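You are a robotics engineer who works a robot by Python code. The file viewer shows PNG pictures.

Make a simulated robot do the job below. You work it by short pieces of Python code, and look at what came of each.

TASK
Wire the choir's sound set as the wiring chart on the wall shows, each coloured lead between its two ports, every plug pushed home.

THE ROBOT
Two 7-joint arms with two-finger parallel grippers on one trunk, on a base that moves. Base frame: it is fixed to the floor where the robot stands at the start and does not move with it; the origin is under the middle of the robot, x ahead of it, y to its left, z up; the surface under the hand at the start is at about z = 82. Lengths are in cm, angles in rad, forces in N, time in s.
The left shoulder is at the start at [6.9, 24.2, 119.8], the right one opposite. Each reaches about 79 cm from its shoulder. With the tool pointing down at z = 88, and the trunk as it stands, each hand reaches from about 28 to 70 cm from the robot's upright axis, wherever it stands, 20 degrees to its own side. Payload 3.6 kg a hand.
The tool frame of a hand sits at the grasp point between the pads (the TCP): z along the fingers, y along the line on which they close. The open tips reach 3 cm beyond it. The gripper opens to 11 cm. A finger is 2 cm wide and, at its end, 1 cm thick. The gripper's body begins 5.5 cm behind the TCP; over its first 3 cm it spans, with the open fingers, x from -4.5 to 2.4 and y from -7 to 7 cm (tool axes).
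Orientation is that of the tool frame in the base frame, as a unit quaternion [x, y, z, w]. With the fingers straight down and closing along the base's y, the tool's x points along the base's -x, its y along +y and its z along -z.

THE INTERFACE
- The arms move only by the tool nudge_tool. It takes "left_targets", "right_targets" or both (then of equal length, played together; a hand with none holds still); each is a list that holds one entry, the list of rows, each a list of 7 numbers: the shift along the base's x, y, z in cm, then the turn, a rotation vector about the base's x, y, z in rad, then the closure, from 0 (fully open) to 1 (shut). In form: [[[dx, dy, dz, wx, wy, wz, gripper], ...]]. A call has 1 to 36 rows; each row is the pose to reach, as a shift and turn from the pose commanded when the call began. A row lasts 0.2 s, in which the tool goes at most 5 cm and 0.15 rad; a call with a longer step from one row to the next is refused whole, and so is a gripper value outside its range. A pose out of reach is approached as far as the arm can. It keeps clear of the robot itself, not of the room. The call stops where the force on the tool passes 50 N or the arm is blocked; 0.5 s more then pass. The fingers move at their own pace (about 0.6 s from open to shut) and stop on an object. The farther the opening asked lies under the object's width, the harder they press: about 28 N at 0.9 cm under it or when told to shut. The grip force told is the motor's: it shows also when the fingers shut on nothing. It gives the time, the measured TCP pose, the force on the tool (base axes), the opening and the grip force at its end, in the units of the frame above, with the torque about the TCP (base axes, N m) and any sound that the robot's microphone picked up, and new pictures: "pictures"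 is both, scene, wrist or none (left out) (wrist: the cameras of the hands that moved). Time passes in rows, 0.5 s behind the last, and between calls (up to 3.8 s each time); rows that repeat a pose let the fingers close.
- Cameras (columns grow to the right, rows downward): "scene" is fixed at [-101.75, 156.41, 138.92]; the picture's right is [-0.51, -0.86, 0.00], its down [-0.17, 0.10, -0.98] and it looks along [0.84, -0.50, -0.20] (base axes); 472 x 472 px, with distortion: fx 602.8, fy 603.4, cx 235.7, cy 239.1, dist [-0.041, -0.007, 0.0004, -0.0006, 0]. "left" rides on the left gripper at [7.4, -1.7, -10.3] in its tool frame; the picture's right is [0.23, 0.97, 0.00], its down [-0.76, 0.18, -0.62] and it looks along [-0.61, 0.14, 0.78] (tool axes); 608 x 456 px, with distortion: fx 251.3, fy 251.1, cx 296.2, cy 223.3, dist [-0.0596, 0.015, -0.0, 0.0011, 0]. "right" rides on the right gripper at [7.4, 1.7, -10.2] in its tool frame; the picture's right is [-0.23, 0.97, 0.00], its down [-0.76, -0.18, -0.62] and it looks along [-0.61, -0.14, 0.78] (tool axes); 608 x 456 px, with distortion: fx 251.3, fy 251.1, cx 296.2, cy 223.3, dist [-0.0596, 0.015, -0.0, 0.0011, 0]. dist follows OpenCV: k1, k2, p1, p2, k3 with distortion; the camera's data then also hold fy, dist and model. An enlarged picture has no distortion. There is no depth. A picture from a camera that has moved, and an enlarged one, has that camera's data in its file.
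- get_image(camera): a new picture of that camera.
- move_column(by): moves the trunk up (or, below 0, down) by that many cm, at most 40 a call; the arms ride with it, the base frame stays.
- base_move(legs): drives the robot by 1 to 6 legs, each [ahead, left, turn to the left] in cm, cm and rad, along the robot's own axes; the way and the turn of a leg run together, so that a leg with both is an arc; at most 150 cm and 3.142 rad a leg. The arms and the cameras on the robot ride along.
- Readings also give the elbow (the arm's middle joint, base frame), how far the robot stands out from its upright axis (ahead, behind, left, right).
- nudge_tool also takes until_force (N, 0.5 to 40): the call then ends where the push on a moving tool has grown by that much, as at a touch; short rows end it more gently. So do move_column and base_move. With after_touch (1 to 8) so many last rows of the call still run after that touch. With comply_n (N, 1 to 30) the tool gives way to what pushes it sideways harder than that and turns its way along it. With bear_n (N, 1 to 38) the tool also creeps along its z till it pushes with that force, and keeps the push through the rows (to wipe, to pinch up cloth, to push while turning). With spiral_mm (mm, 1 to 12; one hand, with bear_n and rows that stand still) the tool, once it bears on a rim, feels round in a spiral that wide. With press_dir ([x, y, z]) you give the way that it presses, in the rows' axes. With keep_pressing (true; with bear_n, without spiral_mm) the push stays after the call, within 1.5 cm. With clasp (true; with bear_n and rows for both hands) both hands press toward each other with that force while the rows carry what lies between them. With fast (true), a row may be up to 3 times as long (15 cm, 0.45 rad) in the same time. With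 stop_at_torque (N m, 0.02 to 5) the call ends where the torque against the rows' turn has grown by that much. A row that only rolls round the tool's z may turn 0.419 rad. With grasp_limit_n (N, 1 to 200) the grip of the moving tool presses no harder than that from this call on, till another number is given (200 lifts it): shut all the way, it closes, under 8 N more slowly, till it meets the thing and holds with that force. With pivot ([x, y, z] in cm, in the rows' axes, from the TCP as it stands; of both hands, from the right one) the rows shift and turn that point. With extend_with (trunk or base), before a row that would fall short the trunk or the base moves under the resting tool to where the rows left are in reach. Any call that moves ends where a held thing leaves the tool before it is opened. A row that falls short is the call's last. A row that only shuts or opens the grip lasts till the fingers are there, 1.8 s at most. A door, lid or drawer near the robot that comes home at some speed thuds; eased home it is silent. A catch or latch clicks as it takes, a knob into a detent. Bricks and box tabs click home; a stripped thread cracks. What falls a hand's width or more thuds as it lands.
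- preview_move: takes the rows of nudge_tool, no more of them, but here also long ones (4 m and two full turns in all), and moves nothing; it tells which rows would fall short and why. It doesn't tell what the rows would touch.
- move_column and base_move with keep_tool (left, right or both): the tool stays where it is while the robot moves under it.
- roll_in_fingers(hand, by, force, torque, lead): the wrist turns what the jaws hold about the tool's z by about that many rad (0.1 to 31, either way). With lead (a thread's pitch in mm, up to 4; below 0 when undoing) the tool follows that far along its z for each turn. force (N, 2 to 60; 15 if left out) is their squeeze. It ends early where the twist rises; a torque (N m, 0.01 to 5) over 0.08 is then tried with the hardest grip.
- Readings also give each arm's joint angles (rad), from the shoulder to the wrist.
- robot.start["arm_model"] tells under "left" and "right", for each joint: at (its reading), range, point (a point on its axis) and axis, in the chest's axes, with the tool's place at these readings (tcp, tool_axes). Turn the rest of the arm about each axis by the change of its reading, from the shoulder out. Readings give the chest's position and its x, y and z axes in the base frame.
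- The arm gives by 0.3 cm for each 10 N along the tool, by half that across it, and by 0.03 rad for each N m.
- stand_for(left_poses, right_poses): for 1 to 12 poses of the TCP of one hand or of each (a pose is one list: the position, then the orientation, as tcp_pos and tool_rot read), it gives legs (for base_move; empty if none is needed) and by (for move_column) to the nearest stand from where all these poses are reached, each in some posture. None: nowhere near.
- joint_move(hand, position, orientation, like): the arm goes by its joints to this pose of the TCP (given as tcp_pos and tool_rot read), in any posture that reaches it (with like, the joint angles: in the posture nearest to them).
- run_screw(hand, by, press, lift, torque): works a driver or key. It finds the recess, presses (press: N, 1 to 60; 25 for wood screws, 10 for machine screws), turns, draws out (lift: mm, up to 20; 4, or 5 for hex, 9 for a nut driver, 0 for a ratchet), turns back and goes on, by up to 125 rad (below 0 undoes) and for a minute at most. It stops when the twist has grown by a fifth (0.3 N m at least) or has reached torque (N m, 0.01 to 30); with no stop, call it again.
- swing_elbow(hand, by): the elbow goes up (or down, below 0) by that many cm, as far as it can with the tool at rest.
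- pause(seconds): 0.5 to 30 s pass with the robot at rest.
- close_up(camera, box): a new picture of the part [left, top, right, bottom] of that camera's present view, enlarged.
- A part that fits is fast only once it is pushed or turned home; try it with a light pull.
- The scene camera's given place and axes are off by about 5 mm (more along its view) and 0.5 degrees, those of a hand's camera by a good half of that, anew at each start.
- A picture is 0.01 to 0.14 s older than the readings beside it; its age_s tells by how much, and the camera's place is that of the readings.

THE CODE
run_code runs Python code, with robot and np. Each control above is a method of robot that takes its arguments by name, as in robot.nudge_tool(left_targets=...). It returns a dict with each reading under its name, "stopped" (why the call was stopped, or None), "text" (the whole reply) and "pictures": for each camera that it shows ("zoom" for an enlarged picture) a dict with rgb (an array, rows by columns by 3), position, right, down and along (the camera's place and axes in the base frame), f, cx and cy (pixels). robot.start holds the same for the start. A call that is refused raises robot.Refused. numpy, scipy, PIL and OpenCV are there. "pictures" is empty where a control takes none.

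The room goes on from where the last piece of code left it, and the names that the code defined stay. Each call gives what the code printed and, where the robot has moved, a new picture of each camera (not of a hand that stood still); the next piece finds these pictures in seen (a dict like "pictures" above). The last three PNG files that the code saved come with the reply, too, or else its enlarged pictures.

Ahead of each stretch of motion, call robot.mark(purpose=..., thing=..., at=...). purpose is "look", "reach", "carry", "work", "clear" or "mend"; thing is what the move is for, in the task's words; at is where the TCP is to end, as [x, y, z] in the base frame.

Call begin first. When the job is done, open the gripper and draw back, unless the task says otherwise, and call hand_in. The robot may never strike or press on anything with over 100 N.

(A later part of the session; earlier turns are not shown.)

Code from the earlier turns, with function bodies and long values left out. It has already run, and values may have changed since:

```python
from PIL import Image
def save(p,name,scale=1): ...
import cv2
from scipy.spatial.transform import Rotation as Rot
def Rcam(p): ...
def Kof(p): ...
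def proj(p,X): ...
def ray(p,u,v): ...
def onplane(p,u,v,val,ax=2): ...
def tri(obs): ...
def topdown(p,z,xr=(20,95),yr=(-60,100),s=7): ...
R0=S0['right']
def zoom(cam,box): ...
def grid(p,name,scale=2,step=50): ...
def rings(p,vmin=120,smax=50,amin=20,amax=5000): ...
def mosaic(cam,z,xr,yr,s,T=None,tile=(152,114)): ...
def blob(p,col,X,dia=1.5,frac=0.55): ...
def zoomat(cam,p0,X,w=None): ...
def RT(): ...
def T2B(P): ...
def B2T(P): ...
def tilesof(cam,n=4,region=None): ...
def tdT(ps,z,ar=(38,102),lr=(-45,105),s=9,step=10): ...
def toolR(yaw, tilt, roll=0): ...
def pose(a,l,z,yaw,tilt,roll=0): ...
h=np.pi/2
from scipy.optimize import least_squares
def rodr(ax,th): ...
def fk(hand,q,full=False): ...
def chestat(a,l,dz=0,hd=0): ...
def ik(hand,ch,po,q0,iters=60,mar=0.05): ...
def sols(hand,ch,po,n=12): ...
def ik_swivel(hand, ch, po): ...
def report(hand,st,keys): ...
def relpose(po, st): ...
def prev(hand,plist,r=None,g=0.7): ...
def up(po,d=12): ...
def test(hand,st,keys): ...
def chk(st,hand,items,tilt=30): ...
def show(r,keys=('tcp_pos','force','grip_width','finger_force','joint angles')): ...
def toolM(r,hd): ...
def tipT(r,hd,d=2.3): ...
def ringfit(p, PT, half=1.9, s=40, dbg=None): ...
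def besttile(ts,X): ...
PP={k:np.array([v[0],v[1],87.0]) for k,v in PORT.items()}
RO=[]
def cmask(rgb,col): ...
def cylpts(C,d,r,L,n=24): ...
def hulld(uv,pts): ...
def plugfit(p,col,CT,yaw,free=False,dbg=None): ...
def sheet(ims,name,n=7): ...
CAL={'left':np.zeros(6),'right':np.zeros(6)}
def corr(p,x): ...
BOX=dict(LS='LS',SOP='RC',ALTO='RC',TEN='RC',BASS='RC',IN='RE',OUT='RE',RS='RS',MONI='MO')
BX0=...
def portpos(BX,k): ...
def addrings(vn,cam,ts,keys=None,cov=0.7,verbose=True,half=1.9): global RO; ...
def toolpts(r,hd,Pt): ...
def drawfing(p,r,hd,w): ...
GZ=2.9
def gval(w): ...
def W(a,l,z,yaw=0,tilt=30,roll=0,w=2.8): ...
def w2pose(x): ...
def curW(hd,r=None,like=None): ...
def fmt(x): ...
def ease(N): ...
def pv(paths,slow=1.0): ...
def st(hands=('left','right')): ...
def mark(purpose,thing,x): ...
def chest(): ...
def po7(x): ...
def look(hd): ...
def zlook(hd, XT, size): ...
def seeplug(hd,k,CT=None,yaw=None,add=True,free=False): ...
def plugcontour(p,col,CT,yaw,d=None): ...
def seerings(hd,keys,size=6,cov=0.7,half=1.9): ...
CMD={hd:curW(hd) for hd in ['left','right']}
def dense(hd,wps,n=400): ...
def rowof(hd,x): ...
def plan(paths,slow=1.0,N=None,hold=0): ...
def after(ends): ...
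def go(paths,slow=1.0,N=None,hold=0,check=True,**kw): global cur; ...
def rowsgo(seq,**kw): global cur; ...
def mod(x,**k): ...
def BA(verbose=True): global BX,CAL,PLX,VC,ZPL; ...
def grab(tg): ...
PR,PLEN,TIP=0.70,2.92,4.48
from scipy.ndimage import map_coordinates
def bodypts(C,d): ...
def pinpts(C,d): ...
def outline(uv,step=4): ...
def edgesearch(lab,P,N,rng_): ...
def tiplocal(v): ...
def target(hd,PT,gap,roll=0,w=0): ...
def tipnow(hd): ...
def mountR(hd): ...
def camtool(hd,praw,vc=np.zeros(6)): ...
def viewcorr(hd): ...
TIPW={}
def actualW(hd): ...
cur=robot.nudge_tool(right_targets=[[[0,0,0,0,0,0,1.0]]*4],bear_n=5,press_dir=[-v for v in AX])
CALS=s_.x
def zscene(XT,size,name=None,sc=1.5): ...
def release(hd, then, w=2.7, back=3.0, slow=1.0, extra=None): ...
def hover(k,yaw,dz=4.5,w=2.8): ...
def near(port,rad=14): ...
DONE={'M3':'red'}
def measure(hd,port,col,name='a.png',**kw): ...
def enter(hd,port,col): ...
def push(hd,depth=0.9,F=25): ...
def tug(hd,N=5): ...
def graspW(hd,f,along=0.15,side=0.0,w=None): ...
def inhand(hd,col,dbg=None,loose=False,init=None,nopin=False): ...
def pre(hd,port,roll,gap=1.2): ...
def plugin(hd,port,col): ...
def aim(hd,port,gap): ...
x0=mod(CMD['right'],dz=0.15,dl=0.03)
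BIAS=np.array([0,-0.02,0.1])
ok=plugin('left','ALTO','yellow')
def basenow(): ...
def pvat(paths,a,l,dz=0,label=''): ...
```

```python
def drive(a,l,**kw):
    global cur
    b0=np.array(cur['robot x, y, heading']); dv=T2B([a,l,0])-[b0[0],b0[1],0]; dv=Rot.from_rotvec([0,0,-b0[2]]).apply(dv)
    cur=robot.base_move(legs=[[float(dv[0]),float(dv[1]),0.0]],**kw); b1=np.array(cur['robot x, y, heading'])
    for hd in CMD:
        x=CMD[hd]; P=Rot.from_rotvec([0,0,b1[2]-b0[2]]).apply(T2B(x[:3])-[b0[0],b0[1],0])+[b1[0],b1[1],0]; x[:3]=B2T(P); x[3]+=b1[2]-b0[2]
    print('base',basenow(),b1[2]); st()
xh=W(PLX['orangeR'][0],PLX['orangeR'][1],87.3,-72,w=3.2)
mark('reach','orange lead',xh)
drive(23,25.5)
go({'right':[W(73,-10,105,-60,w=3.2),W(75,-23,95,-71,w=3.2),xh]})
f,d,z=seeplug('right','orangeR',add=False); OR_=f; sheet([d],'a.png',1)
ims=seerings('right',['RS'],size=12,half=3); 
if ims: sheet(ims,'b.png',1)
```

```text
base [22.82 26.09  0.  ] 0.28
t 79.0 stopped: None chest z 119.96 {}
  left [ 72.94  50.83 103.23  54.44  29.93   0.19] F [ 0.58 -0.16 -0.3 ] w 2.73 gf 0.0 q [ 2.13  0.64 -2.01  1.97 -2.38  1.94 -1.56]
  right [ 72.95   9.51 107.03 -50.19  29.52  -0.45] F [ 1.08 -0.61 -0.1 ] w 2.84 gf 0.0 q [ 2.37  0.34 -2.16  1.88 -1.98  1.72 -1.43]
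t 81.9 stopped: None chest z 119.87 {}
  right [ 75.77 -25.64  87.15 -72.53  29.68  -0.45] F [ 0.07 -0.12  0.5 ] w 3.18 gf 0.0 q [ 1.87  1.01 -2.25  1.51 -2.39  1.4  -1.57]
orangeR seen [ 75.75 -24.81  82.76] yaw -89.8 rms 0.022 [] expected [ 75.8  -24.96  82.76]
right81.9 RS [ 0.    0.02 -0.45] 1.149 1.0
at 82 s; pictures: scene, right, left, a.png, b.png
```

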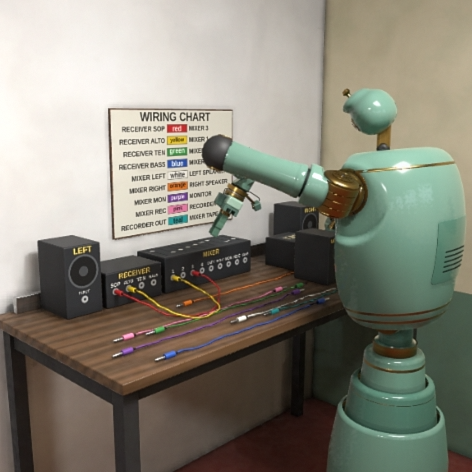

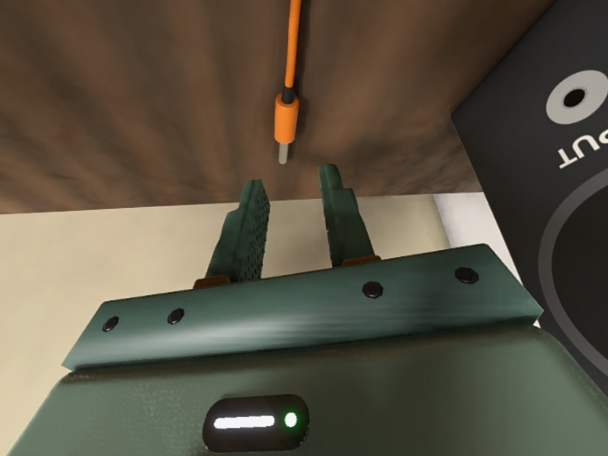

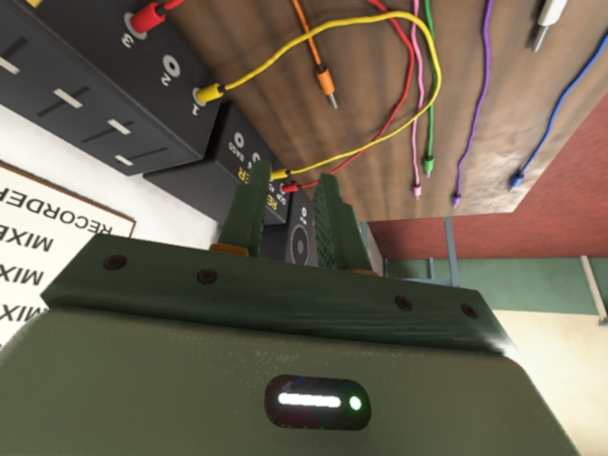

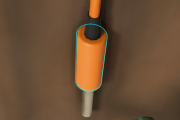

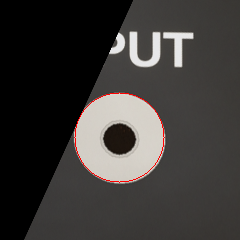

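```python
def camW(hd):
    p=robot.get_image(camera=hd)['pictures'][hd]; P,R=camtool(hd,p); e=Rot.from_matrix(RT().T@R@np.diag([-1,1,-1.])).as_euler('ZXY'); return np.r_[B2T(P+GZ*R[:,2]),e[0],-e[2],e[1],CMD[hd][6]]
def sync(hd):
    a=camW(hd); b=curW(hd); b[6]=a[6]; m=(a+b)/2; print(hd,'sync',fmt(m)-fmt(CMD[hd])); CMD[hd]=m
sync('right'); sync('left')
BX0['RS']=[87.5,-19.1,87,0,0]; BX['RS']=np.array(BX0['RS'],float)
f=dict(OR_); f['yaw']=np.radians(-72); xr=graspW('right',f); print(fmt(xr))
mark('reach','orange lead',xr); grab({'right':xr})
d=[]; inhand('right','orange',d); sheet(d,'a.png',1)
if cur['right_grip_width']<1.4 and cur['right_grip_width']>1.1:
    x=W(72,-28,120,-72,w=0); mark('carry','orange lead',x)
    go({'right':[mod(CMD['right'],z=89),W(73.5,-27,104,-72,w=0),x]},slow=1.35)
    Image.fromarray(tdT([corr(p,CALS) for p in tilesof('scene',5,(0,220,330,400))],82.5,ar=(42,92),lr=(10,105),s=10)).save('b.png')
    zscene([76,40,84],40,'c.png')
```

```text
right sync [ 0.03 -0.67 -0.14 -0.49 -0.34 -0.46  0.  ]
left sync [ 0.19 -0.28  0.06 -0.74 -0.11  0.17  0.  ]
[ 75.68 -24.66  82.72 -72.03  30.02   0.01   3.2 ]
t 83.2 stopped: None chest z 119.87 {}
  right [ 75.58 -24.39  82.79 -71.88  30.25  -0.18] F [-0.56 -0.16 -0.7 ] w 1.25 gf 27.8 q [ 1.74  0.96 -2.24  1.48 -2.43  1.31 -1.46]
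right in hand [ 0.39 -0.01  0.09] pitch/yaw [0.71 0.76] score 0.48 54 0 | tip [ 77.22 -28.96  83.02] dir [ 0.32 -0.95  0.01] G-cmd [-0.03  0.31  0.14] vc [0. 0. 0.]
t 86.5 stopped: None chest z 119.91 {}
  right [ 72.03 -28.23 120.07 -71.98  29.99  -0.16] F [-0.38  0.52  0.  ] w 1.25 gf 28.1 q [ 2.69  1.08 -2.3   1.53 -2.46  2.18 -2.41]
at 86 s; pictures: scene, right, a.png, b.png, c.png
```

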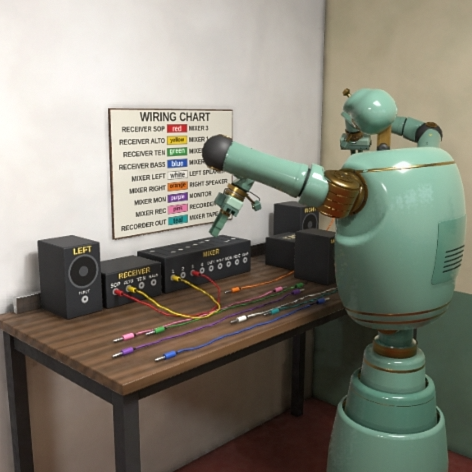

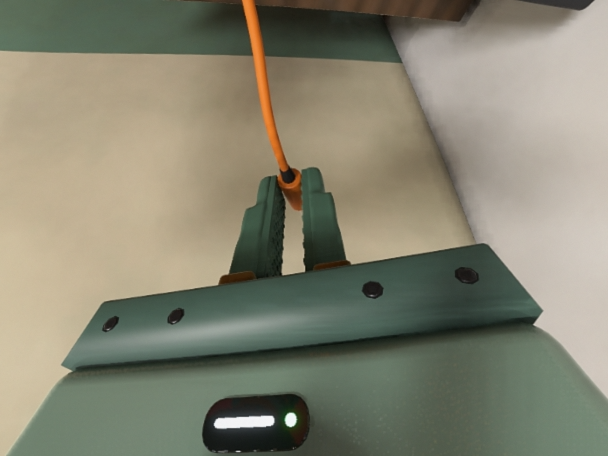

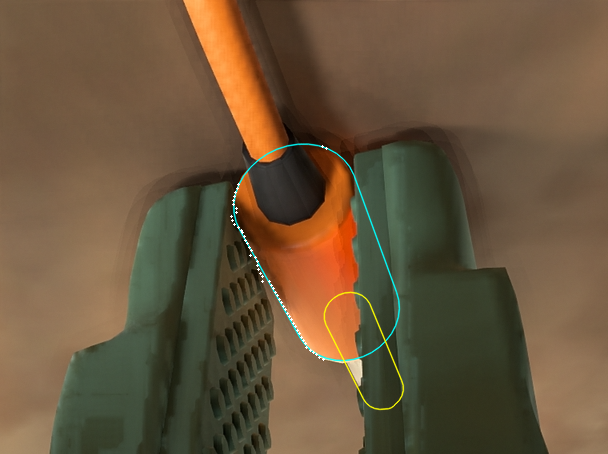

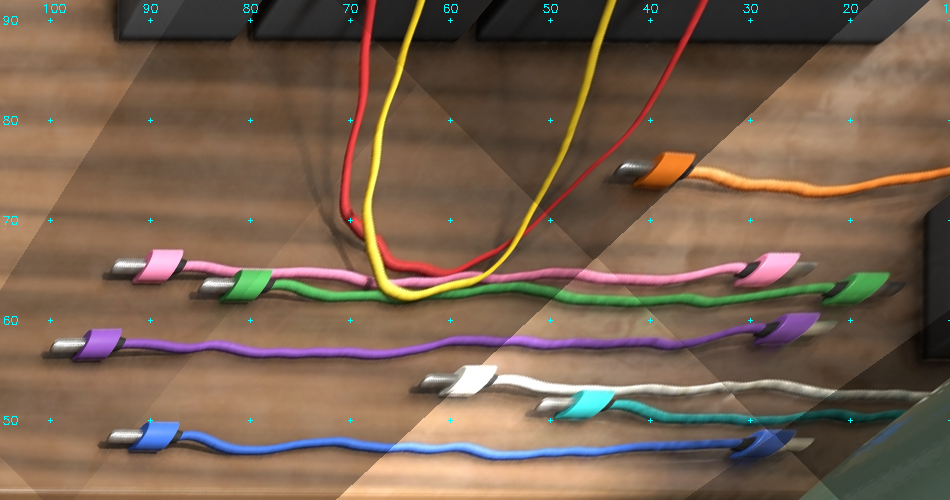

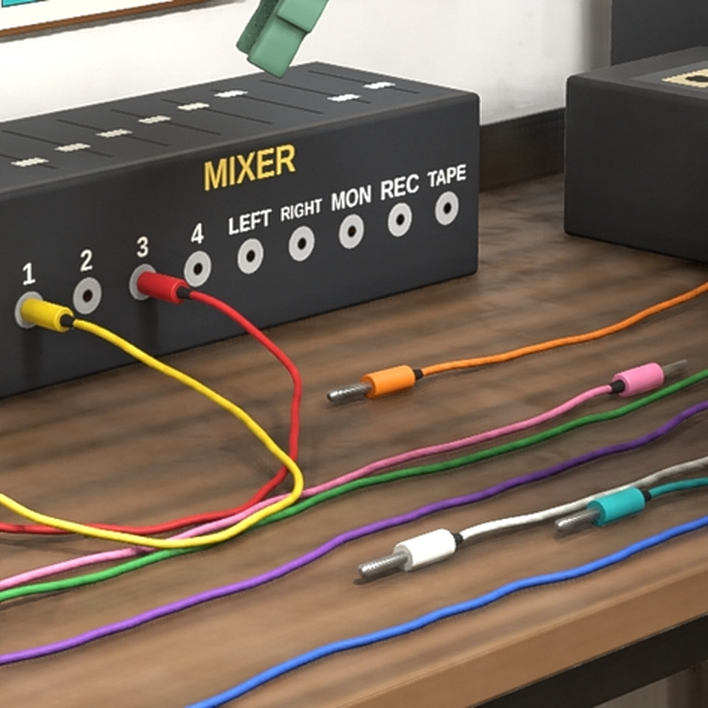

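```python
fs,d,z=None,None,None
z=zscene([75.3,38.8,82.7],12); fs=plugfit(z,'orange',np.array([75.3,38.8,82.74]),h); print(fs)
xh=W(75.3,38.8,87.3,89); mark('reach','orange lead',xh)
go({'left':[W(74.5,41,96,80),xh]})
f,d,z=seeplug('left','orangeL',[75.3,38.8,0],h,add=False); sheet([d],'b.png',1)
assert f['rms']<0.05
xl=graspW('left',f); print(fmt(xl)); grab({'left':xl})
d=[]; inhand('left','orange',d); inhand('right','orange',d); sheet(d,'a.png',2)
```

```text
{'X': array([74.47, 39.23, 82.74]), 'yaw': np.float64(1.5011704838330402), 'rms': np.float64(0.027912576410251137), 'uv': array([243.22, 243.1 ]), 'dims': array([], dtype=float64)}
t 88.5 stopped: None chest z 120.2 {}
  left [75.14 38.71 87.33 88.98 30.1   0.2 ] F [-0.09 -0.7   0.1 ] w 2.73 gf 0.1 q [ 1.66  0.08 -1.97  1.22 -2.38  2.02 -1.11]
orangeL seen [74.65 39.11 82.76] yaw 86.2 rms 0.023 [] expected [75.3  38.8  82.76]
[74.62 38.96 82.73 86.29 29.83 -0.21  2.8 ]
t 89.9 stopped: None chest z 120.2 {}
  left [74.46 38.95 82.64 86.34 29.89 -0.17] F [-0.63 -0.03 -0.2 ] w 1.27 gf 28.3 q [ 1.57  0.09 -1.99  1.22 -2.42  1.93 -1.06]
left in hand [ 0.1  -0.05  0.15] pitch/yaw [ 0.32 -0.3 ] score 0.75 68 20 | tip [74.82 43.53 82.76] dir [0.07 1.   0.  ] G-cmd [-0.15 -0.   -0.14] vc [0. 0. 0.]
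right in hand [ 0.42 -0.01  0.06] pitch/yaw [0.44 0.29] score 0.6 55 0 | tip [ 73.61 -32.75 120.15] dir [ 0.31 -0.95  0.01] G-cmd [ 0.08 -0.09  0.05] vc [0. 0. 0.]
at 90 s; pictures: scene, left, b.png, a.png
```

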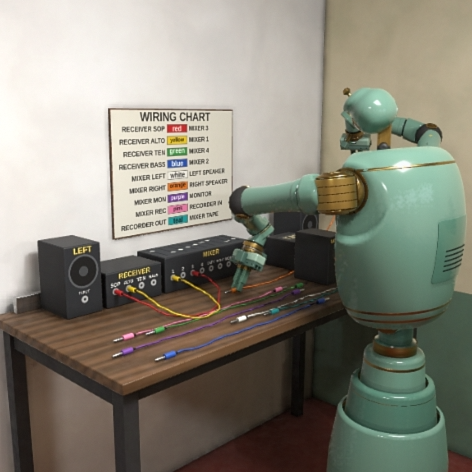

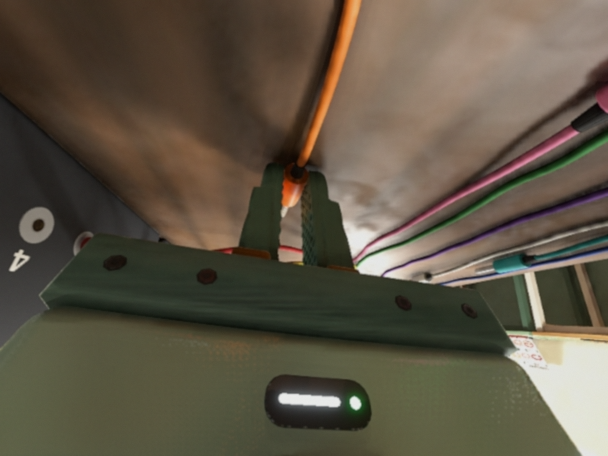

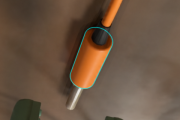

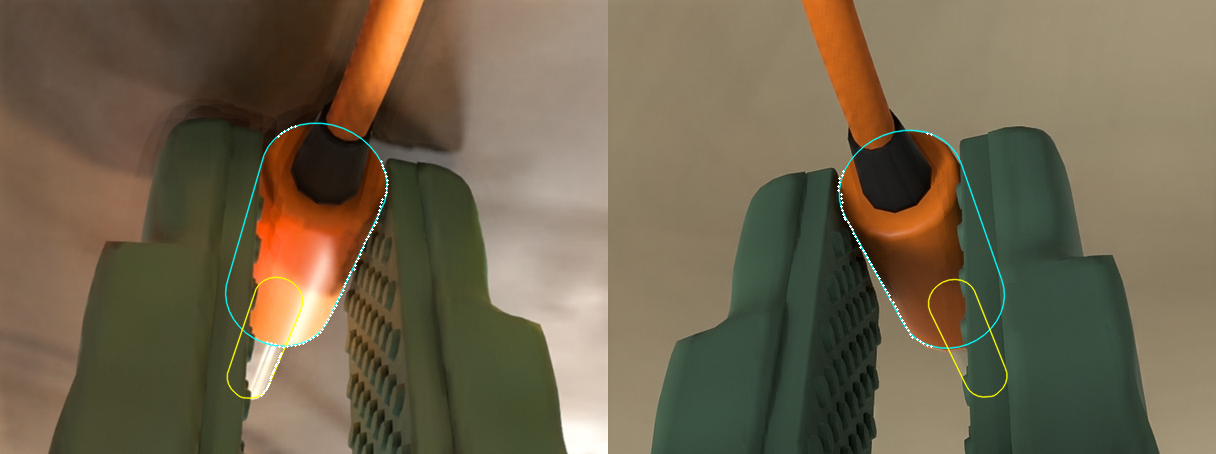

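```python
def fitbox(keys,hd=None):
    # refit single-box position from all ring sightings of these ports, with each view free by its reading noise
    ob=[o for o in RO if o['k'] in keys]; views=sorted({o['view'] for o in ob}); b=BOX[keys[0]]
    def res(x):
        bx={b:np.r_[x[:3],BX[b][3:]]}; r=[]
        for o in ob:
            j=views.index(o['view']); q=corr(o['p'],CAL[o['cam']]+np.r_[x[3+3*j:6+3*j],0,0,0]); X=T2B(portpos(bx,o['k']))
            r+=list((proj(q,X)[0]-o['uv'])/q['f']/0.001)
        return np.r_[r,x[3:]/0.09,(x[2]-87.01)/0.04,(x[0]-BX[b][0])/1.0]
    s=least_squares(res,np.r_[BX[b][:3],np.zeros(3*len(views))]); BX[b]=np.r_[s.x[:3],BX[b][3:]]
    for k in PP:
        if BOX[k]==b: PP[k]=portpos(BX,k)
    print(b,BX[b],len(views),'views')
fitbox(['RS'])
pr_=pre('right','RS',0,1.8); pl_=pre('left','RIGHT',-8)
path={'right':[W(74,-25,106,-50,w=0),W(77,-20.5,93,-12,w=0),pr_],'left':[mod(CMD['left'],z=87,dl=-1),W(77.5,34,90,40,30,-3,0),mod(pl_,da=-2,dz=0.8),pl_]}
pv({'right':path['right']+[mod(pr_,da=5.8)],'left':path['left']+[mod(pl_,da=5.2)]})
mark('carry','orange lead',pr_)
go(path,slow=1.2,hold=1)
measure('left','RIGHT','orange','a.png')
ims=seerings('right',['RS'],cov=0.2); measure('right','RS','orange','b.png')
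```

```text
RS [ 87.77 -19.11  87.01   0.     0.  ] 1 views
16 rows: every row is in reach
t 94.1 stopped: None chest z 120.15 {}
  right [ 80.95 -19.06  86.97  -0.22  29.44  -0.04] F [-0.54 -0.06  0.1 ] w 1.25 gf 27.8 q [ 1.81  1.15 -2.17  1.54 -2.01  0.71 -2.73]
  left [82.95 31.94 86.97 -0.04 29.76 -8.14] F [ 0.25  1.28 -0.4 ] w 1.27 gf 27.8 q [ 1.66  0.34 -1.96  1.52 -2.44  1.06 -1.91]
left94.1 M4 [ 0.    0.22 -0.14] 1.059 1.0
left94.1 REC [ 0.    0.17 -0.13] 1.056 1.0
left94.1 TAPE [ 0.    0.16 -0.14] 1.065 1.0
left in hand [ 0.15 -0.04  0.12] pitch/yaw [1.02 0.  ] score 0.89 67 22 | tip [87.73 31.86 87.16] dir [1.   0.   0.01] G-cmd [ 0.21 -0.23  0.03] vc [-0.21  0.06 -0.01]
hole - tip [ 0.84  0.19 -0.15]
right94.1 RS [ 0.   -0.05  0.11] 1.018 0.33
right in hand [ 0.42 -0.02  0.07] pitch/yaw [1.46 0.07] score 0.77 56 0 | tip [ 85.89 -19.1   87.16] dir [ 1.   -0.    0.01] G-cmd [-0.01 -0.02  0.12] vc [0. 0. 0.]
hole - tip [ 1.87 -0.01 -0.15]
at 94 s; pictures: scene, right, left, a.png, b.png
```

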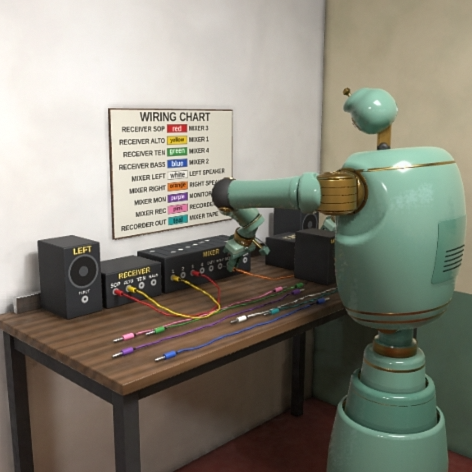

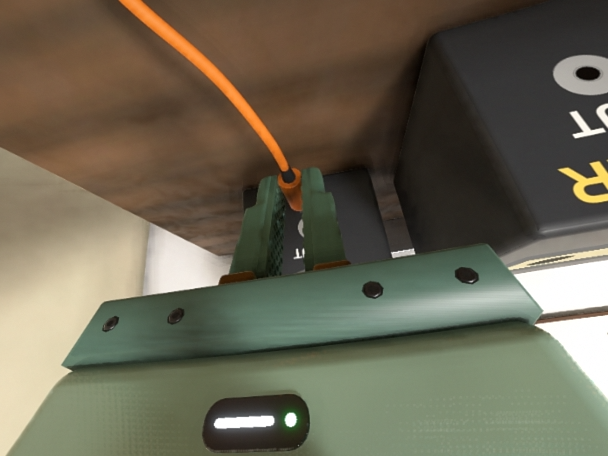

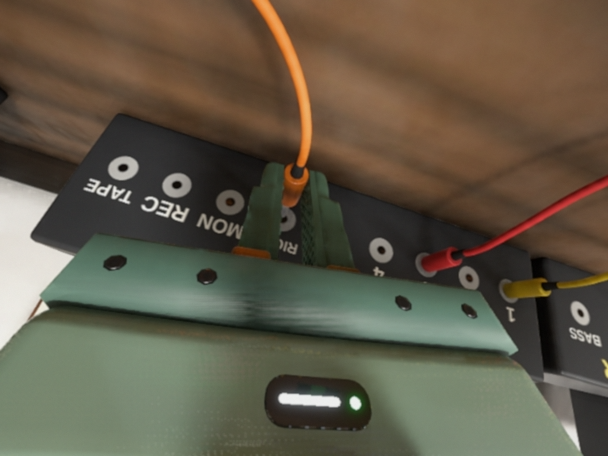

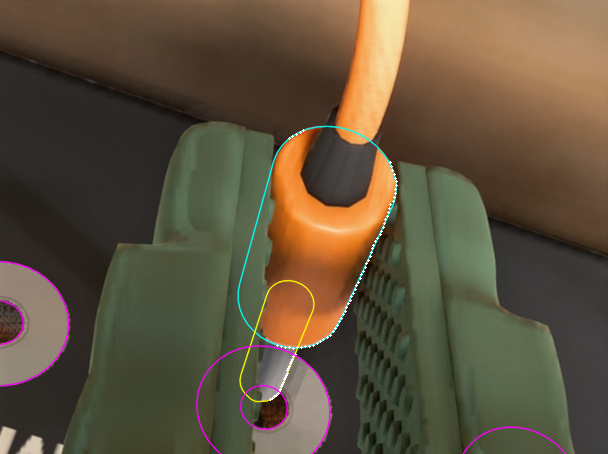

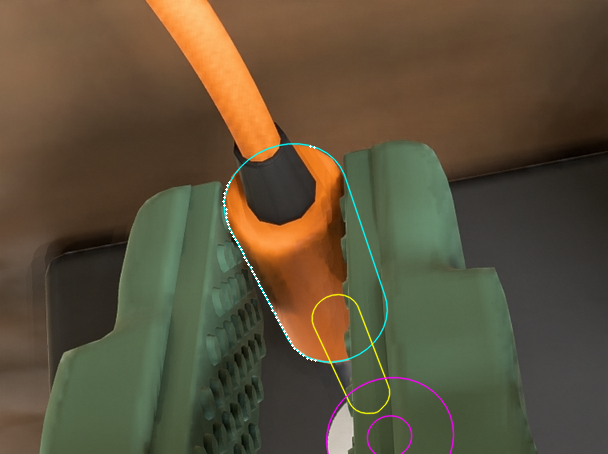

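```python
def arcfit(hd,port,dbg=None):
    vc=viewcorr(hd); zr=zlook(hd,PP[port],4); z=corr(zr,CAL[hd]+vc); Pt,Rt=camtool(hd,zr,vc); hw=cur[hd+'_grip_width']/2
    occ=[proj(z,Pt+np.array([[a,sg*b-0.08,c] for a in (-1,1) for b in (hw-0.16,hw+1.6) for c in (-3,3.05)])@Rt.T) for sg in (1,-1)]
    tip,dr=TIPW[hd]; C=T2B(tip-dr*TIP); dd=T2B(dr); occ+=[proj(z,bodypts(C,dd)),proj(z,pinpts(C,dd))]
    lab=cv2.GaussianBlur(cv2.cvtColor(z['rgb'],cv2.COLOR_RGB2LAB).astype(np.float32),(0,0),0.8); X=PP[port].copy(); an=np.linspace(0,2*np.pi,120,endpoint=False)
    def circ(X,r): return proj(z,T2B(X+r*np.stack([0*an,np.cos(an),np.sin(an)],1)))
    for rg in (16,8):
        E=[];Rr=[]
        for r in (1.062,):
            P=circ(X,r); N=circ(X,r+0.05)-P; N/=np.linalg.norm(N,axis=1)[:,None]; ok=np.min([hulld(o,P) for o in occ],0)>3
            e,g=edgesearch(lab,P[ok],N[ok],rg); e=e[(g>12)&(np.min([hulld(o,e) for o in occ],0)>3)]; E+=list(e); Rr+=[r]*len(e)
        Q=np.array([B2T(onplaneT(z,u,X[0])) for u in E])
        s=least_squares(lambda c:np.r_[(np.linalg.norm(Q[:,1:]-c,axis=1)-Rr)/0.01,(c-PP[port][1:])/0.3],X[1:],loss='soft_l1'); X[1:]=s.x
    if dbg is not None:
        im=z['rgb'].copy(); cv2.polylines(im,[(circ(X,1.062)*16).astype(np.int32)],True,(255,0,255),1,cv2.LINE_AA,4)
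        for u in np.array(E).round().astype(int): cv2.circle(im,(int(u[0]),int(u[1])),1,(0,255,0),-1)
        dbg.append(im)
    print(port,'arc: centre - model',X-PP[port],len(E),'pts, med',np.median(np.abs(s.fun[:-2])).round(2)*0.01); return X
def onplaneT(p,uv,a):
    d=ray(p,*uv); n=T2B([1,0,0]); return p['position']+d*(a-p['position']@n)/(d@n)
RO=[o for o in RO if not(o['view']==f"right{cur['time']}")]
inhand('right','orange')
d=[]; Xrs=arcfit('right','RS',d); Xl=arcfit('left','RIGHT',d); sheet(d,'a.png',2)
z=zlook('right',PP['OUT'],5); print(ringfit(corr(z,CAL['right']),PP['OUT'],half=1.6),PP['OUT'])
```

```text
right in hand [ 0.42 -0.02  0.07] pitch/yaw [1.45 0.08] score 0.77 56 0 | tip [ 85.9  -19.1   87.16] dir [ 1.   -0.    0.01] G-cmd [-0.01 -0.02  0.12] vc [0. 0. 0.]
Traceback (most recent call last):
  File "code55", line 23, in <module>
    d=[]; Xrs=arcfit('right','RS',d); Xl=arcfit('left','RIGHT',d); sheet(d,'a.png',2)
              ~~~~~~^^^^^^^^^^^^^^^^
  File "code55", line 13, in arcfit
    s=least_squares(lambda c:np.r_[(np.linalg.norm(Q[:,1:]-c,axis=1)-Rr)/0.01,(c-PP[port][1:])/0.3],X[1:],loss='soft_l1'); X[1:]=s.x
  File "code55", line 13, in <lambda>
    s=least_squares(lambda c:np.r_[(np.linalg.norm(Q[:,1:]-c,axis=1)-Rr)/0.01,(c-PP[port][1:])/0.3],X[1:],loss='soft_l1'); X[1:]=s.x
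                                                   ~^^^^^^
IndexError: too many indices for array: array is 1-dimensional, but 2 were indexed
at 94 s; pictures: 623_zoom.png, 625_zoom.png
```

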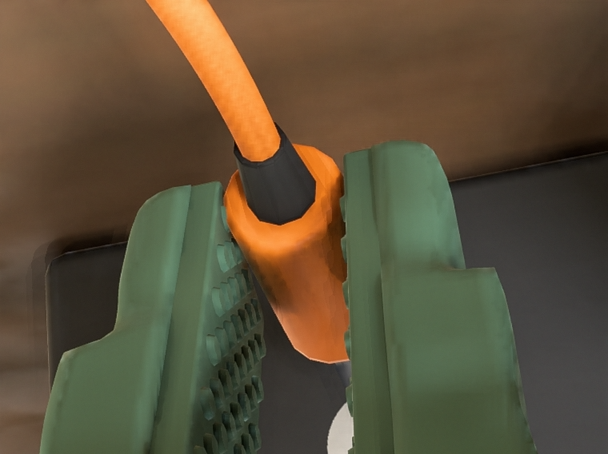

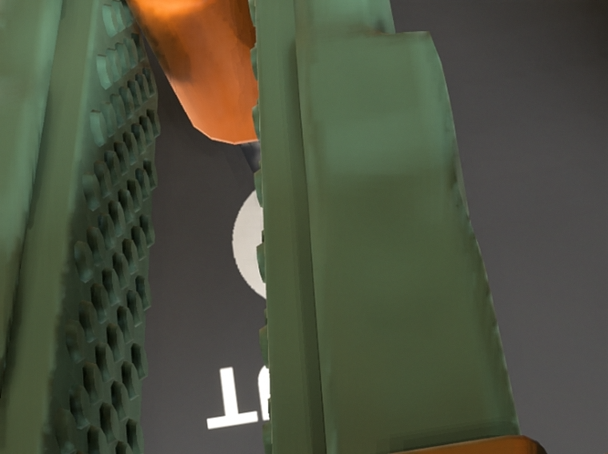

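```python
def arcfit(hd,port,dbg=None):
    vc=viewcorr(hd); zr=zlook(hd,PP[port],4); z=corr(zr,CAL[hd]+vc)
    hsv=cv2.cvtColor(z['rgb'],cv2.COLOR_RGB2HSV)
    lab=cv2.GaussianBlur(cv2.cvtColor(z['rgb'],cv2.COLOR_RGB2LAB).astype(np.float32),(0,0),0.8); X=PP[port].copy(); an=np.linspace(0,2*np.pi,150,endpoint=False)
    def circ(X,r): return proj(z,T2B(X+r*np.stack([0*an,np.cos(an),np.sin(an)],1)))
    def at(P): return np.stack([map_coordinates(lab[...,c],[P[:,1],P[:,0]],order=1,mode='nearest') for c in range(3)],1)
    for rg in (16,8):
        P=circ(X,1.062); N=circ(X,1.1)-P; N/=np.linalg.norm(N,axis=1)[:,None]
        e,g=edgesearch(lab,P,N,rg); i_,o_=at(e-4*N),at(e+4*N)
        ok=(i_[:,0]-o_[:,0]>20)&(np.hypot(i_[:,1]-128,i_[:,2]-128)<13)&(np.hypot(o_[:,1]-128,o_[:,2]-128)<8); E=e[ok]
        if len(E)<8: print('arc not found'); return None
        Q=np.array([B2T(onplaneT(z,u,X[0])) for u in E])
        s=least_squares(lambda c:np.r_[(np.linalg.norm(Q[:,1:]-c,axis=1)-1.062)/0.01,(c-PP[port][1:])/0.3],X[1:],loss='soft_l1'); X[1:]=s.x
    if dbg is not None:
        im=z['rgb'].copy(); cv2.polylines(im,[(circ(X,1.062)*16).astype(np.int32)],True,(255,0,255),1,cv2.LINE_AA,4)
        for u in np.array(E).round().astype(int): cv2.circle(im,(int(u[0]),int(u[1])),1,(0,255,0),-1)
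        dbg.append(im)
    print(port,'arc: centre - model',X-PP[port],len(E),'pts, med',np.median(np.abs(s.fun[:-2])).round(2)*0.01); return X
d=[]; Xrs=arcfit('right','RS',d); Xl=arcfit('left','RIGHT',d); sheet(d,'a.png',2)
z=zlook('right',PP['OUT'],5); print(ringfit(corr(z,CAL['right']),PP['OUT'],half=1.6),PP['OUT'])
```

```text
RS arc: centre - model [0.   0.01 0.1 ] 42 pts, med 0.0002
RIGHT arc: centre - model [0.   0.01 0.  ] 66 pts, med 0.0068000000000000005
{'uv': array([514.24, 235.51]), 'rad': np.float64(1.0757642941350662), 'cover': 0.75, 'X': array([76.91, -6.54, 87.14])} [76.91 -6.48 87.01]
at 94 s; pictures: a.png
```

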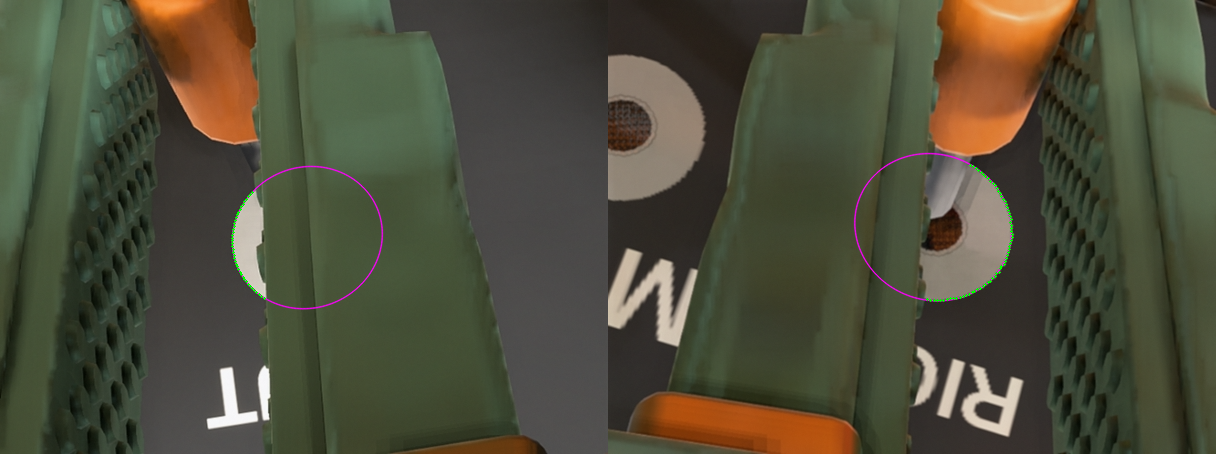

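```python
SEEN={}
def measure(hd,port,col,name='a.png',**kw):
    seerings(hd,[k for k in near(port) if k!=port]); d=[]; inhand(hd,col,d,**kw); X=arcfit(hd,port,d); sheet(d,name,2)
    SEEN[hd]=PP[port].copy() if X is None else X; e=SEEN[hd]-TIPW[hd][0]; print('hole - tip',e); return e
def aim(hd,port,gap):
    act=actualW(hd); off=act-CMD[hd]
    x=target(hd,SEEN[hd]+BIAS,gap,np.degrees(act[5])); return x-off
def tug(hd,N=6):
    F=-B2T(cur[hd+'_force'])[0]; a0=curW(hd)[0]; x0=CMD[hd].copy(); d_=(max(F,0)+N)*0.047
    rowsgo({hd:[mod(x0,da=-d_*0.5),mod(x0,da=-d_),mod(x0,da=-d_)]})
    F=B2T(cur[hd+'_force'])[0]; mv=curW(hd)[0]-a0; print('pull',F.round(1),'moved',mv.round(2)); return F>1.5 and mv>-0.45
measure('left','RIGHT','orange')
ok=plugin('left','RIGHT','orange'); print(ok)
if ok:
    x=hover('pinkL',90,w=2.6); mark('clear','orange lead',x)
    release('left',[W(78,42,99,15,30,-3),W(68,76,99,65),x])
    BX['RS'][0]=87.62; PP['RS']=portpos(BX,'RS')
    measure('right','RS','orange','b.png')
    zscene([84,35,85],30,'c.png')
```

```text
left94.1 M4 [ 0.    0.22 -0.14] 1.059 1.0
left94.1 REC [ 0.    0.17 -0.13] 1.056 1.0
left94.1 TAPE [ 0.    0.16 -0.14] 1.065 1.0
left in hand [ 0.15 -0.04  0.12] pitch/yaw [1.02 0.  ] score 0.9 67 22 | tip [87.73 31.86 87.15] dir [1.   0.   0.01] G-cmd [ 0.21 -0.23  0.03] vc [-0.21  0.06 -0.01]
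RIGHT arc: centre - model [0.   0.01 0.  ] 66 pts, med 0.0067
hole - tip [ 0.84  0.2  -0.14]
t 95.7 stopped: None chest z 119.99 {}
  left [84.52 32.14 87.    0.12 28.92 -8.06] F [ 0.94 -1.5  -0.7 ] w 1.27 gf 28.2 q [ 1.66  0.32 -1.95  1.44 -2.36  1.03 -1.99]
t 97.9 stopped: None chest z 120.07 {'heard': 'snap'}
  left [86.74 32.14 87.    0.04 27.85 -8.11] F [-23.25   0.66   0.1 ] w 1.27 gf 28.5 q [ 1.64  0.27 -1.93  1.29 -2.25  1.   -2.12]
t 98.5 stopped: None chest z 120.01 {}
  left [86.65 32.16 86.92 -0.03 29.03 -8.15] F [ 6.08 -2.8  -1.9 ] w 1.27 gf 28.1 q [ 1.64  0.29 -1.94  1.34 -2.3   1.   -2.06]
pull 6.1 moved -0.09
True
t 103.8 stopped: None chest z 120.18 {}
  left [64.91 89.44 87.23 90.21 30.16 -0.23] F [-0.46 -0.18 -0.3 ] w 2.66 gf 0.1 q [ 1.85  1.32 -2.21  1.52 -2.48  1.45 -1.59]
right in hand [ 0.44 -0.02  0.07] pitch/yaw [1.65 0.06] score 0.78 56 0 | tip [ 85.77 -18.97  87.15] dir [ 1.   -0.    0.02] G-cmd [-0.16  0.11  0.1 ] vc [0. 0. 0.]
RS arc: centre - model [0.   0.08 0.04] 46 pts, med 0.0003
hole - tip [ 1.85 -0.05 -0.1 ]
at 104 s; pictures: scene, left, a.png, b.png, c.png
```

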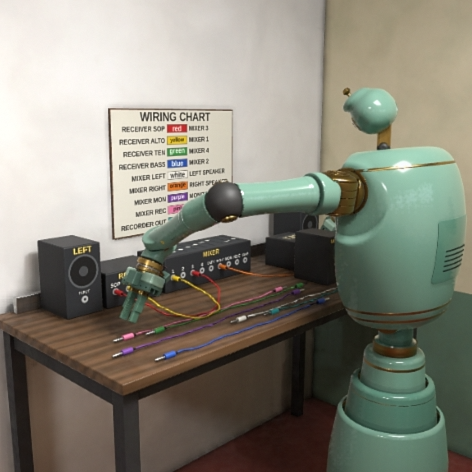

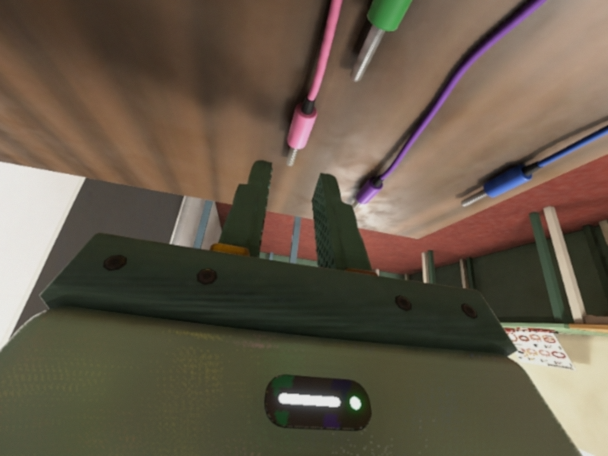

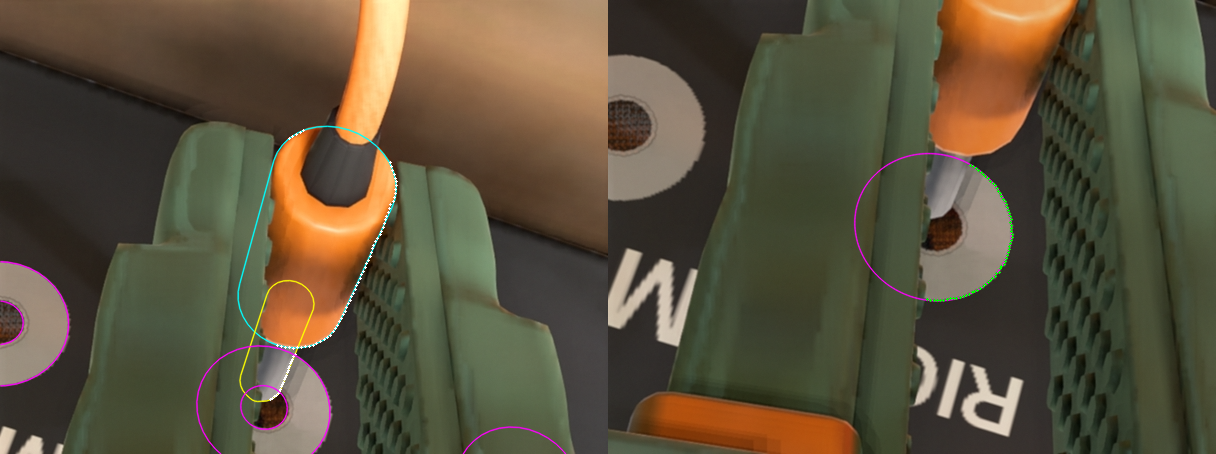

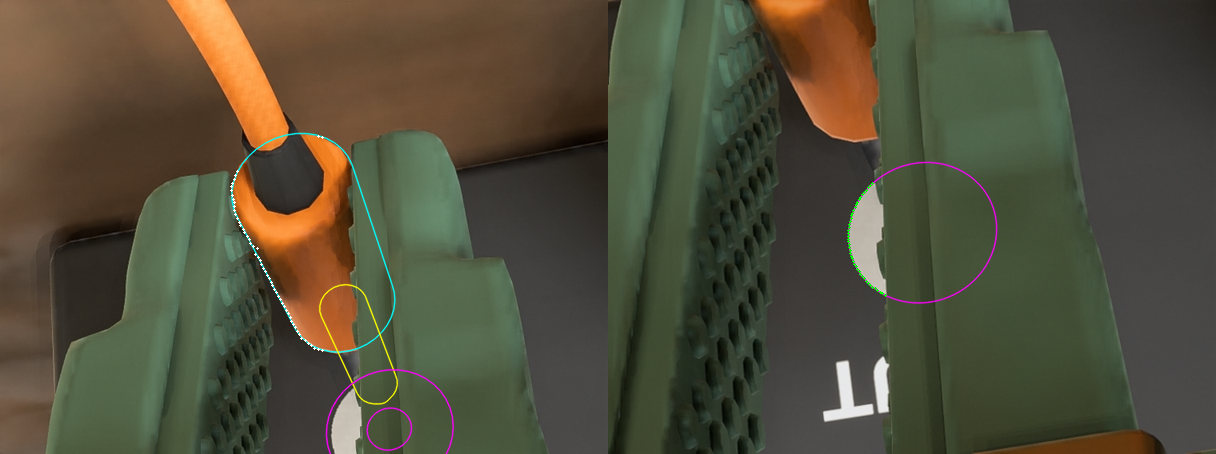

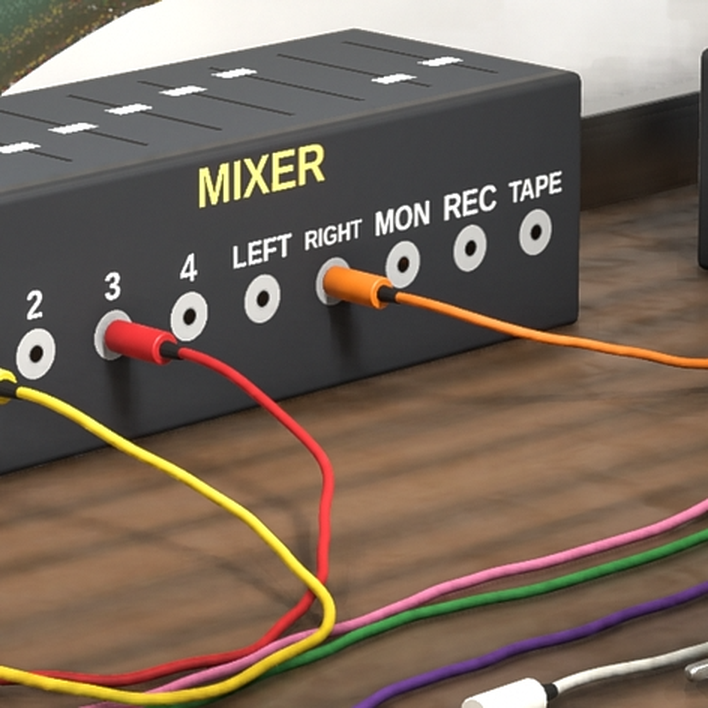

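```python
ok=plugin('right','RS','orange'); print(ok)
if ok:
    save(zlook('right',PP['RS']-[1.5,0,0],9),'b.png')
    x=hover('pinkR',-90,w=2.3); mark('clear','orange lead',x)
    release('right',[W(79,-18,100,-8),W(72,-2,107,-40),W(66,23,103,-78,w=2.3),x])
    sync('right'); sync('left')
    f,d,z=seeplug('right','pinkR',add=False); PKR=f; save(z,'a.png')
    f,d,z=seeplug('left','pinkL',add=False); PKL=f; save(z,'c.png')
```

```text
t 105.6 stopped: None chest z 120.18 {}
  right [ 83.51 -19.21  87.2   -0.08  28.52   0.17] F [-0.46 -0.18  0.1 ] w 1.25 gf 28.7 q [ 1.78  1.07 -2.13  1.41 -1.88  0.72 -2.84]
t 107.7 stopped: None chest z 120.02 {'heard': 'snap'}
  right [ 85.96 -19.27  87.11  -0.47  27.56   0.15] F [-17.03   2.17  -0.7 ] w 1.25 gf 27.9 q [ 1.74  0.98 -2.09  1.25 -1.75  0.75 -2.97]
t 108.7 stopped: None chest z 120.11 {}
  right [ 85.95 -19.27  87.11  -0.25  28.6   -0.04] F [ 3.02 -0.72 -4.7 ] w 1.25 gf 27.7 q [ 1.74  1.   -2.1   1.28 -1.8   0.72 -2.93]
pull 3.0 moved -0.0
True
t 114.4 stopped: None chest z 120.07 {}
  right [ 64.79  28.83  87.37 -90.12  30.11   0.12] F [ 0.25  0.14 -0.5 ] w 2.28 gf 0.1 q [ 1.62 -0.28 -1.95  1.18 -2.3   2.15 -0.84]
right sync [ 0.05 -0.15  0.1  -0.11  0.1   0.21  0.  ]
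left sync [-0.01 -0.15 -0.02  0.07  0.06 -0.23  0.  ]
pinkR seen [64.65 28.96 82.76] yaw -90.2 rms 0.009 [] expected [64.7  28.94 82.76]
pinkL seen [64.98 89.59 82.76] yaw 89.6 rms 0.009 [] expected [64.94 89.68 82.76]
at 114 s; pictures: scene, right, b.png, a.png, c.png
```

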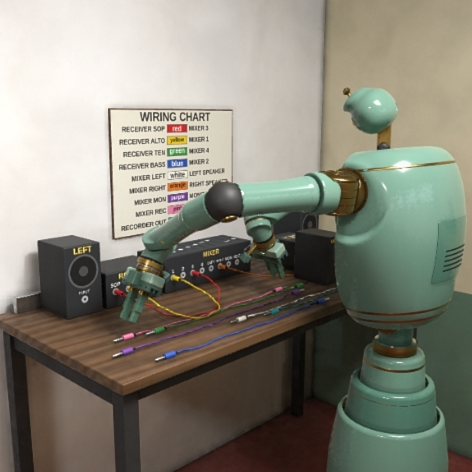

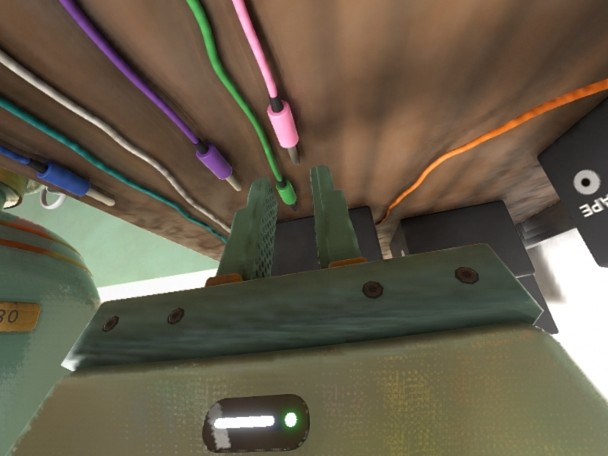

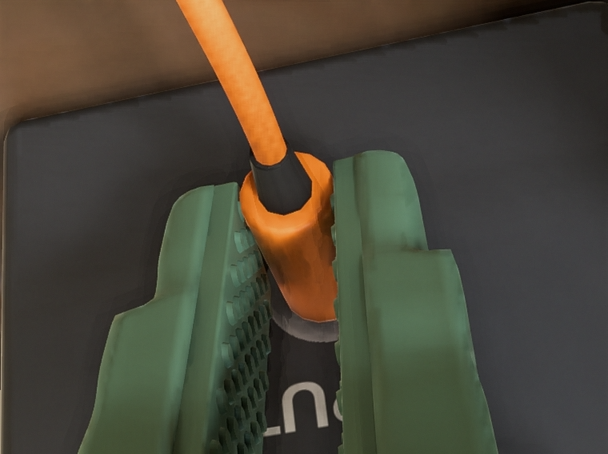

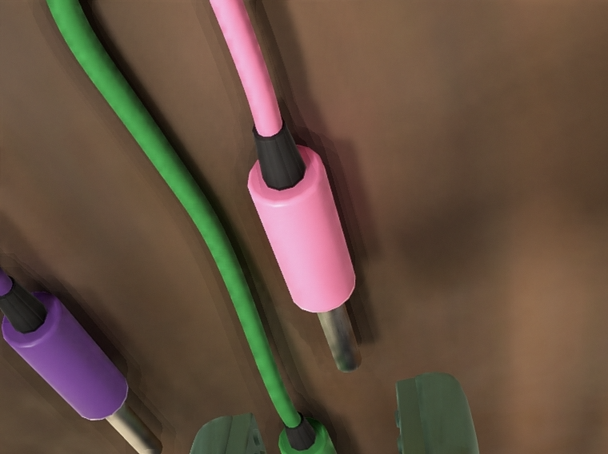

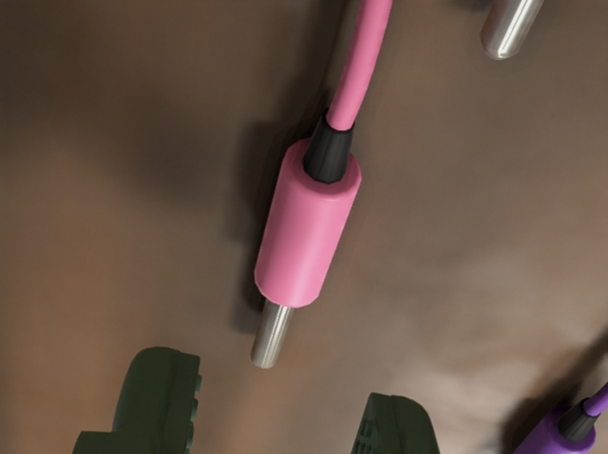

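```python
z=corr(zlook('right',PKR['X'],11),CAL['right'])
m=cmask(z['rgb'],'green'); vv,uu=np.nonzero(m[:400]); Q=np.array([B2T(onplane(z,u,v,82.28)) for u,v in zip(uu[::9],vv[::9])])
for l0 in np.arange(27.5,31.1,0.5):
    k=np.abs(Q[:,1]-l0)<0.2; print(l0,(PKR['X'][0]-Q[k,0].max()).round(2),(PKR['X'][0]-Q[k,0].min()).round(2))
```

```text
27.5 1.58 2.02
28.0 1.57 2.01
28.5 1.55 1.98
29.0 1.55 2.0
29.5 1.59 2.01
30.0 1.61 2.07
30.5 1.69 2.17
31.0 1.75 2.22
at 114 s; pictures: 672_zoom.png
```

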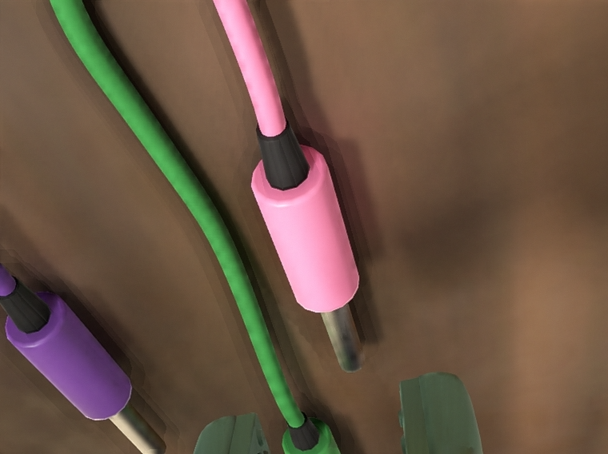

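```python
OBST=dict(monitor=([56.6,2.0,82],[71.2,11.9,99.2]),recorder=([76.8,-11.1,82],[92,4.4,93]),rs=([87.6,-25,82],[101,-13.2,101.5]),ls=([88.8,80.8,82],[102,92.8,101.5]),mixer=([88.6,16,82],[103,56.6,93.3]),receiver=([88.7,58.3,82],[101,79.3,92]))
def boxpts(lo,hi,n=5):
    g=np.stack(np.meshgrid(*[np.linspace(lo[i],hi[i],n) for i in range(3)]),-1).reshape(-1,3); return g
def handpts(hd,w):
    hw=max(w,1.3)/2; sg=1 if hd=='right' else -1
    P=[boxpts([-2.4,-6.1,-11.5],[2.4,6.1,-5.5],7),boxpts([-4.6,-1.9,-10.8],[-2.4,1.9,-6.3]),boxpts([-3.8,-3.8,-24],[3.8,3.8,-11.5]),boxpts([6,1.7*sg-2,-13.3],[10.2,1.7*sg+2,-8.8])]
    for s_ in (1,-1): P+=[boxpts([-1,s_*hw,0],[1,s_*(hw+1.1),3]),boxpts([-1.1,s_*hw,-5.5],[1.1,s_*(hw+1.8),0])]
    return np.vstack(P)
def clearance(hd,xs):
    out={}
    for i,x in enumerate(xs):
        P,Q=w2pose(x); X=B2T(P+Q.apply(handpts(hd,x[6])))
        for k,(lo,hi) in OBST.items():
            dd=np.maximum(np.array(lo)-X,X-np.array(hi)); sd=(np.linalg.norm(np.maximum(dd,0),axis=1)+np.minimum(dd.max(1),0)).min()
            if sd<3 and sd<out.get(k,(9,))[0]: out[k]=(round(float(sd),2),i)
    return out
def pvc(paths,slow=1.0):
    o,WW=plan(paths,slow); print(len(list(o.values())[0][0]),'rows:',robot.preview_move(**o)['text'],{hd:clearance(hd,WW[hd]) for hd in WW})
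xr=graspW('right',PKR); xl=graspW('left',PKL)
mark('reach','pink lead',xr)
R_=[mod(xr,z=86.3,da=0.1),mod(xr,z=84.8,da=0.25),mod(xr,z=83.7,da=0.3),mod(xr,z=83.22,da=0.3),mod(xr,z=83.15,da=0.7),mod(xr,da=0.8),mod(xr,da=0.8),mod(xr,da=0.8,w=0)]
L_=[mod(xl,z=z_) for z_ in (86.5,85.4,84.3,83.5,83.0)]+[xl,xl,mod(xl,w=0)]
rowsgo({'right':R_,'left':L_})
d=[]; inhand('right','pink',d); inhand('left','pink',d); sheet(d,'a.png',2)
```

```text
t 116.6 stopped: None chest z 120.07 {}
  right [ 65.49  29.27  82.66 -90.06  29.82  -0.27] F [-0.65  0.28  0.7 ] w 1.3 gf 27.6 q [ 1.51 -0.33 -2.    1.01 -2.32  2.06 -0.87]
  left [64.75 89.37 82.62 89.63 29.7   0.16] F [0.59 0.25 0.4 ] w 1.21 gf 28.2 q [ 1.71  1.26 -2.2   1.45 -2.43  1.31 -1.49]
right in hand [ 0.19 -0.03  0.06] pitch/yaw [1.04 0.31] score 0.99 62 0 | tip [65.44 24.66 82.91] dir [ 0.   -1.    0.02] G-cmd [-0.08  0.19  0.06] vc [0. 0. 0.]
left in hand [ 0.04 -0.04  0.15] pitch/yaw [ 0.76 -0.11] score 0.79 68 20 | tip [64.86 93.97 82.84] dir [0.01 1.   0.01] G-cmd [-0.05  0.03 -0.07] vc [0. 0. 0.]
at 117 s; pictures: scene, right, left, a.png
```

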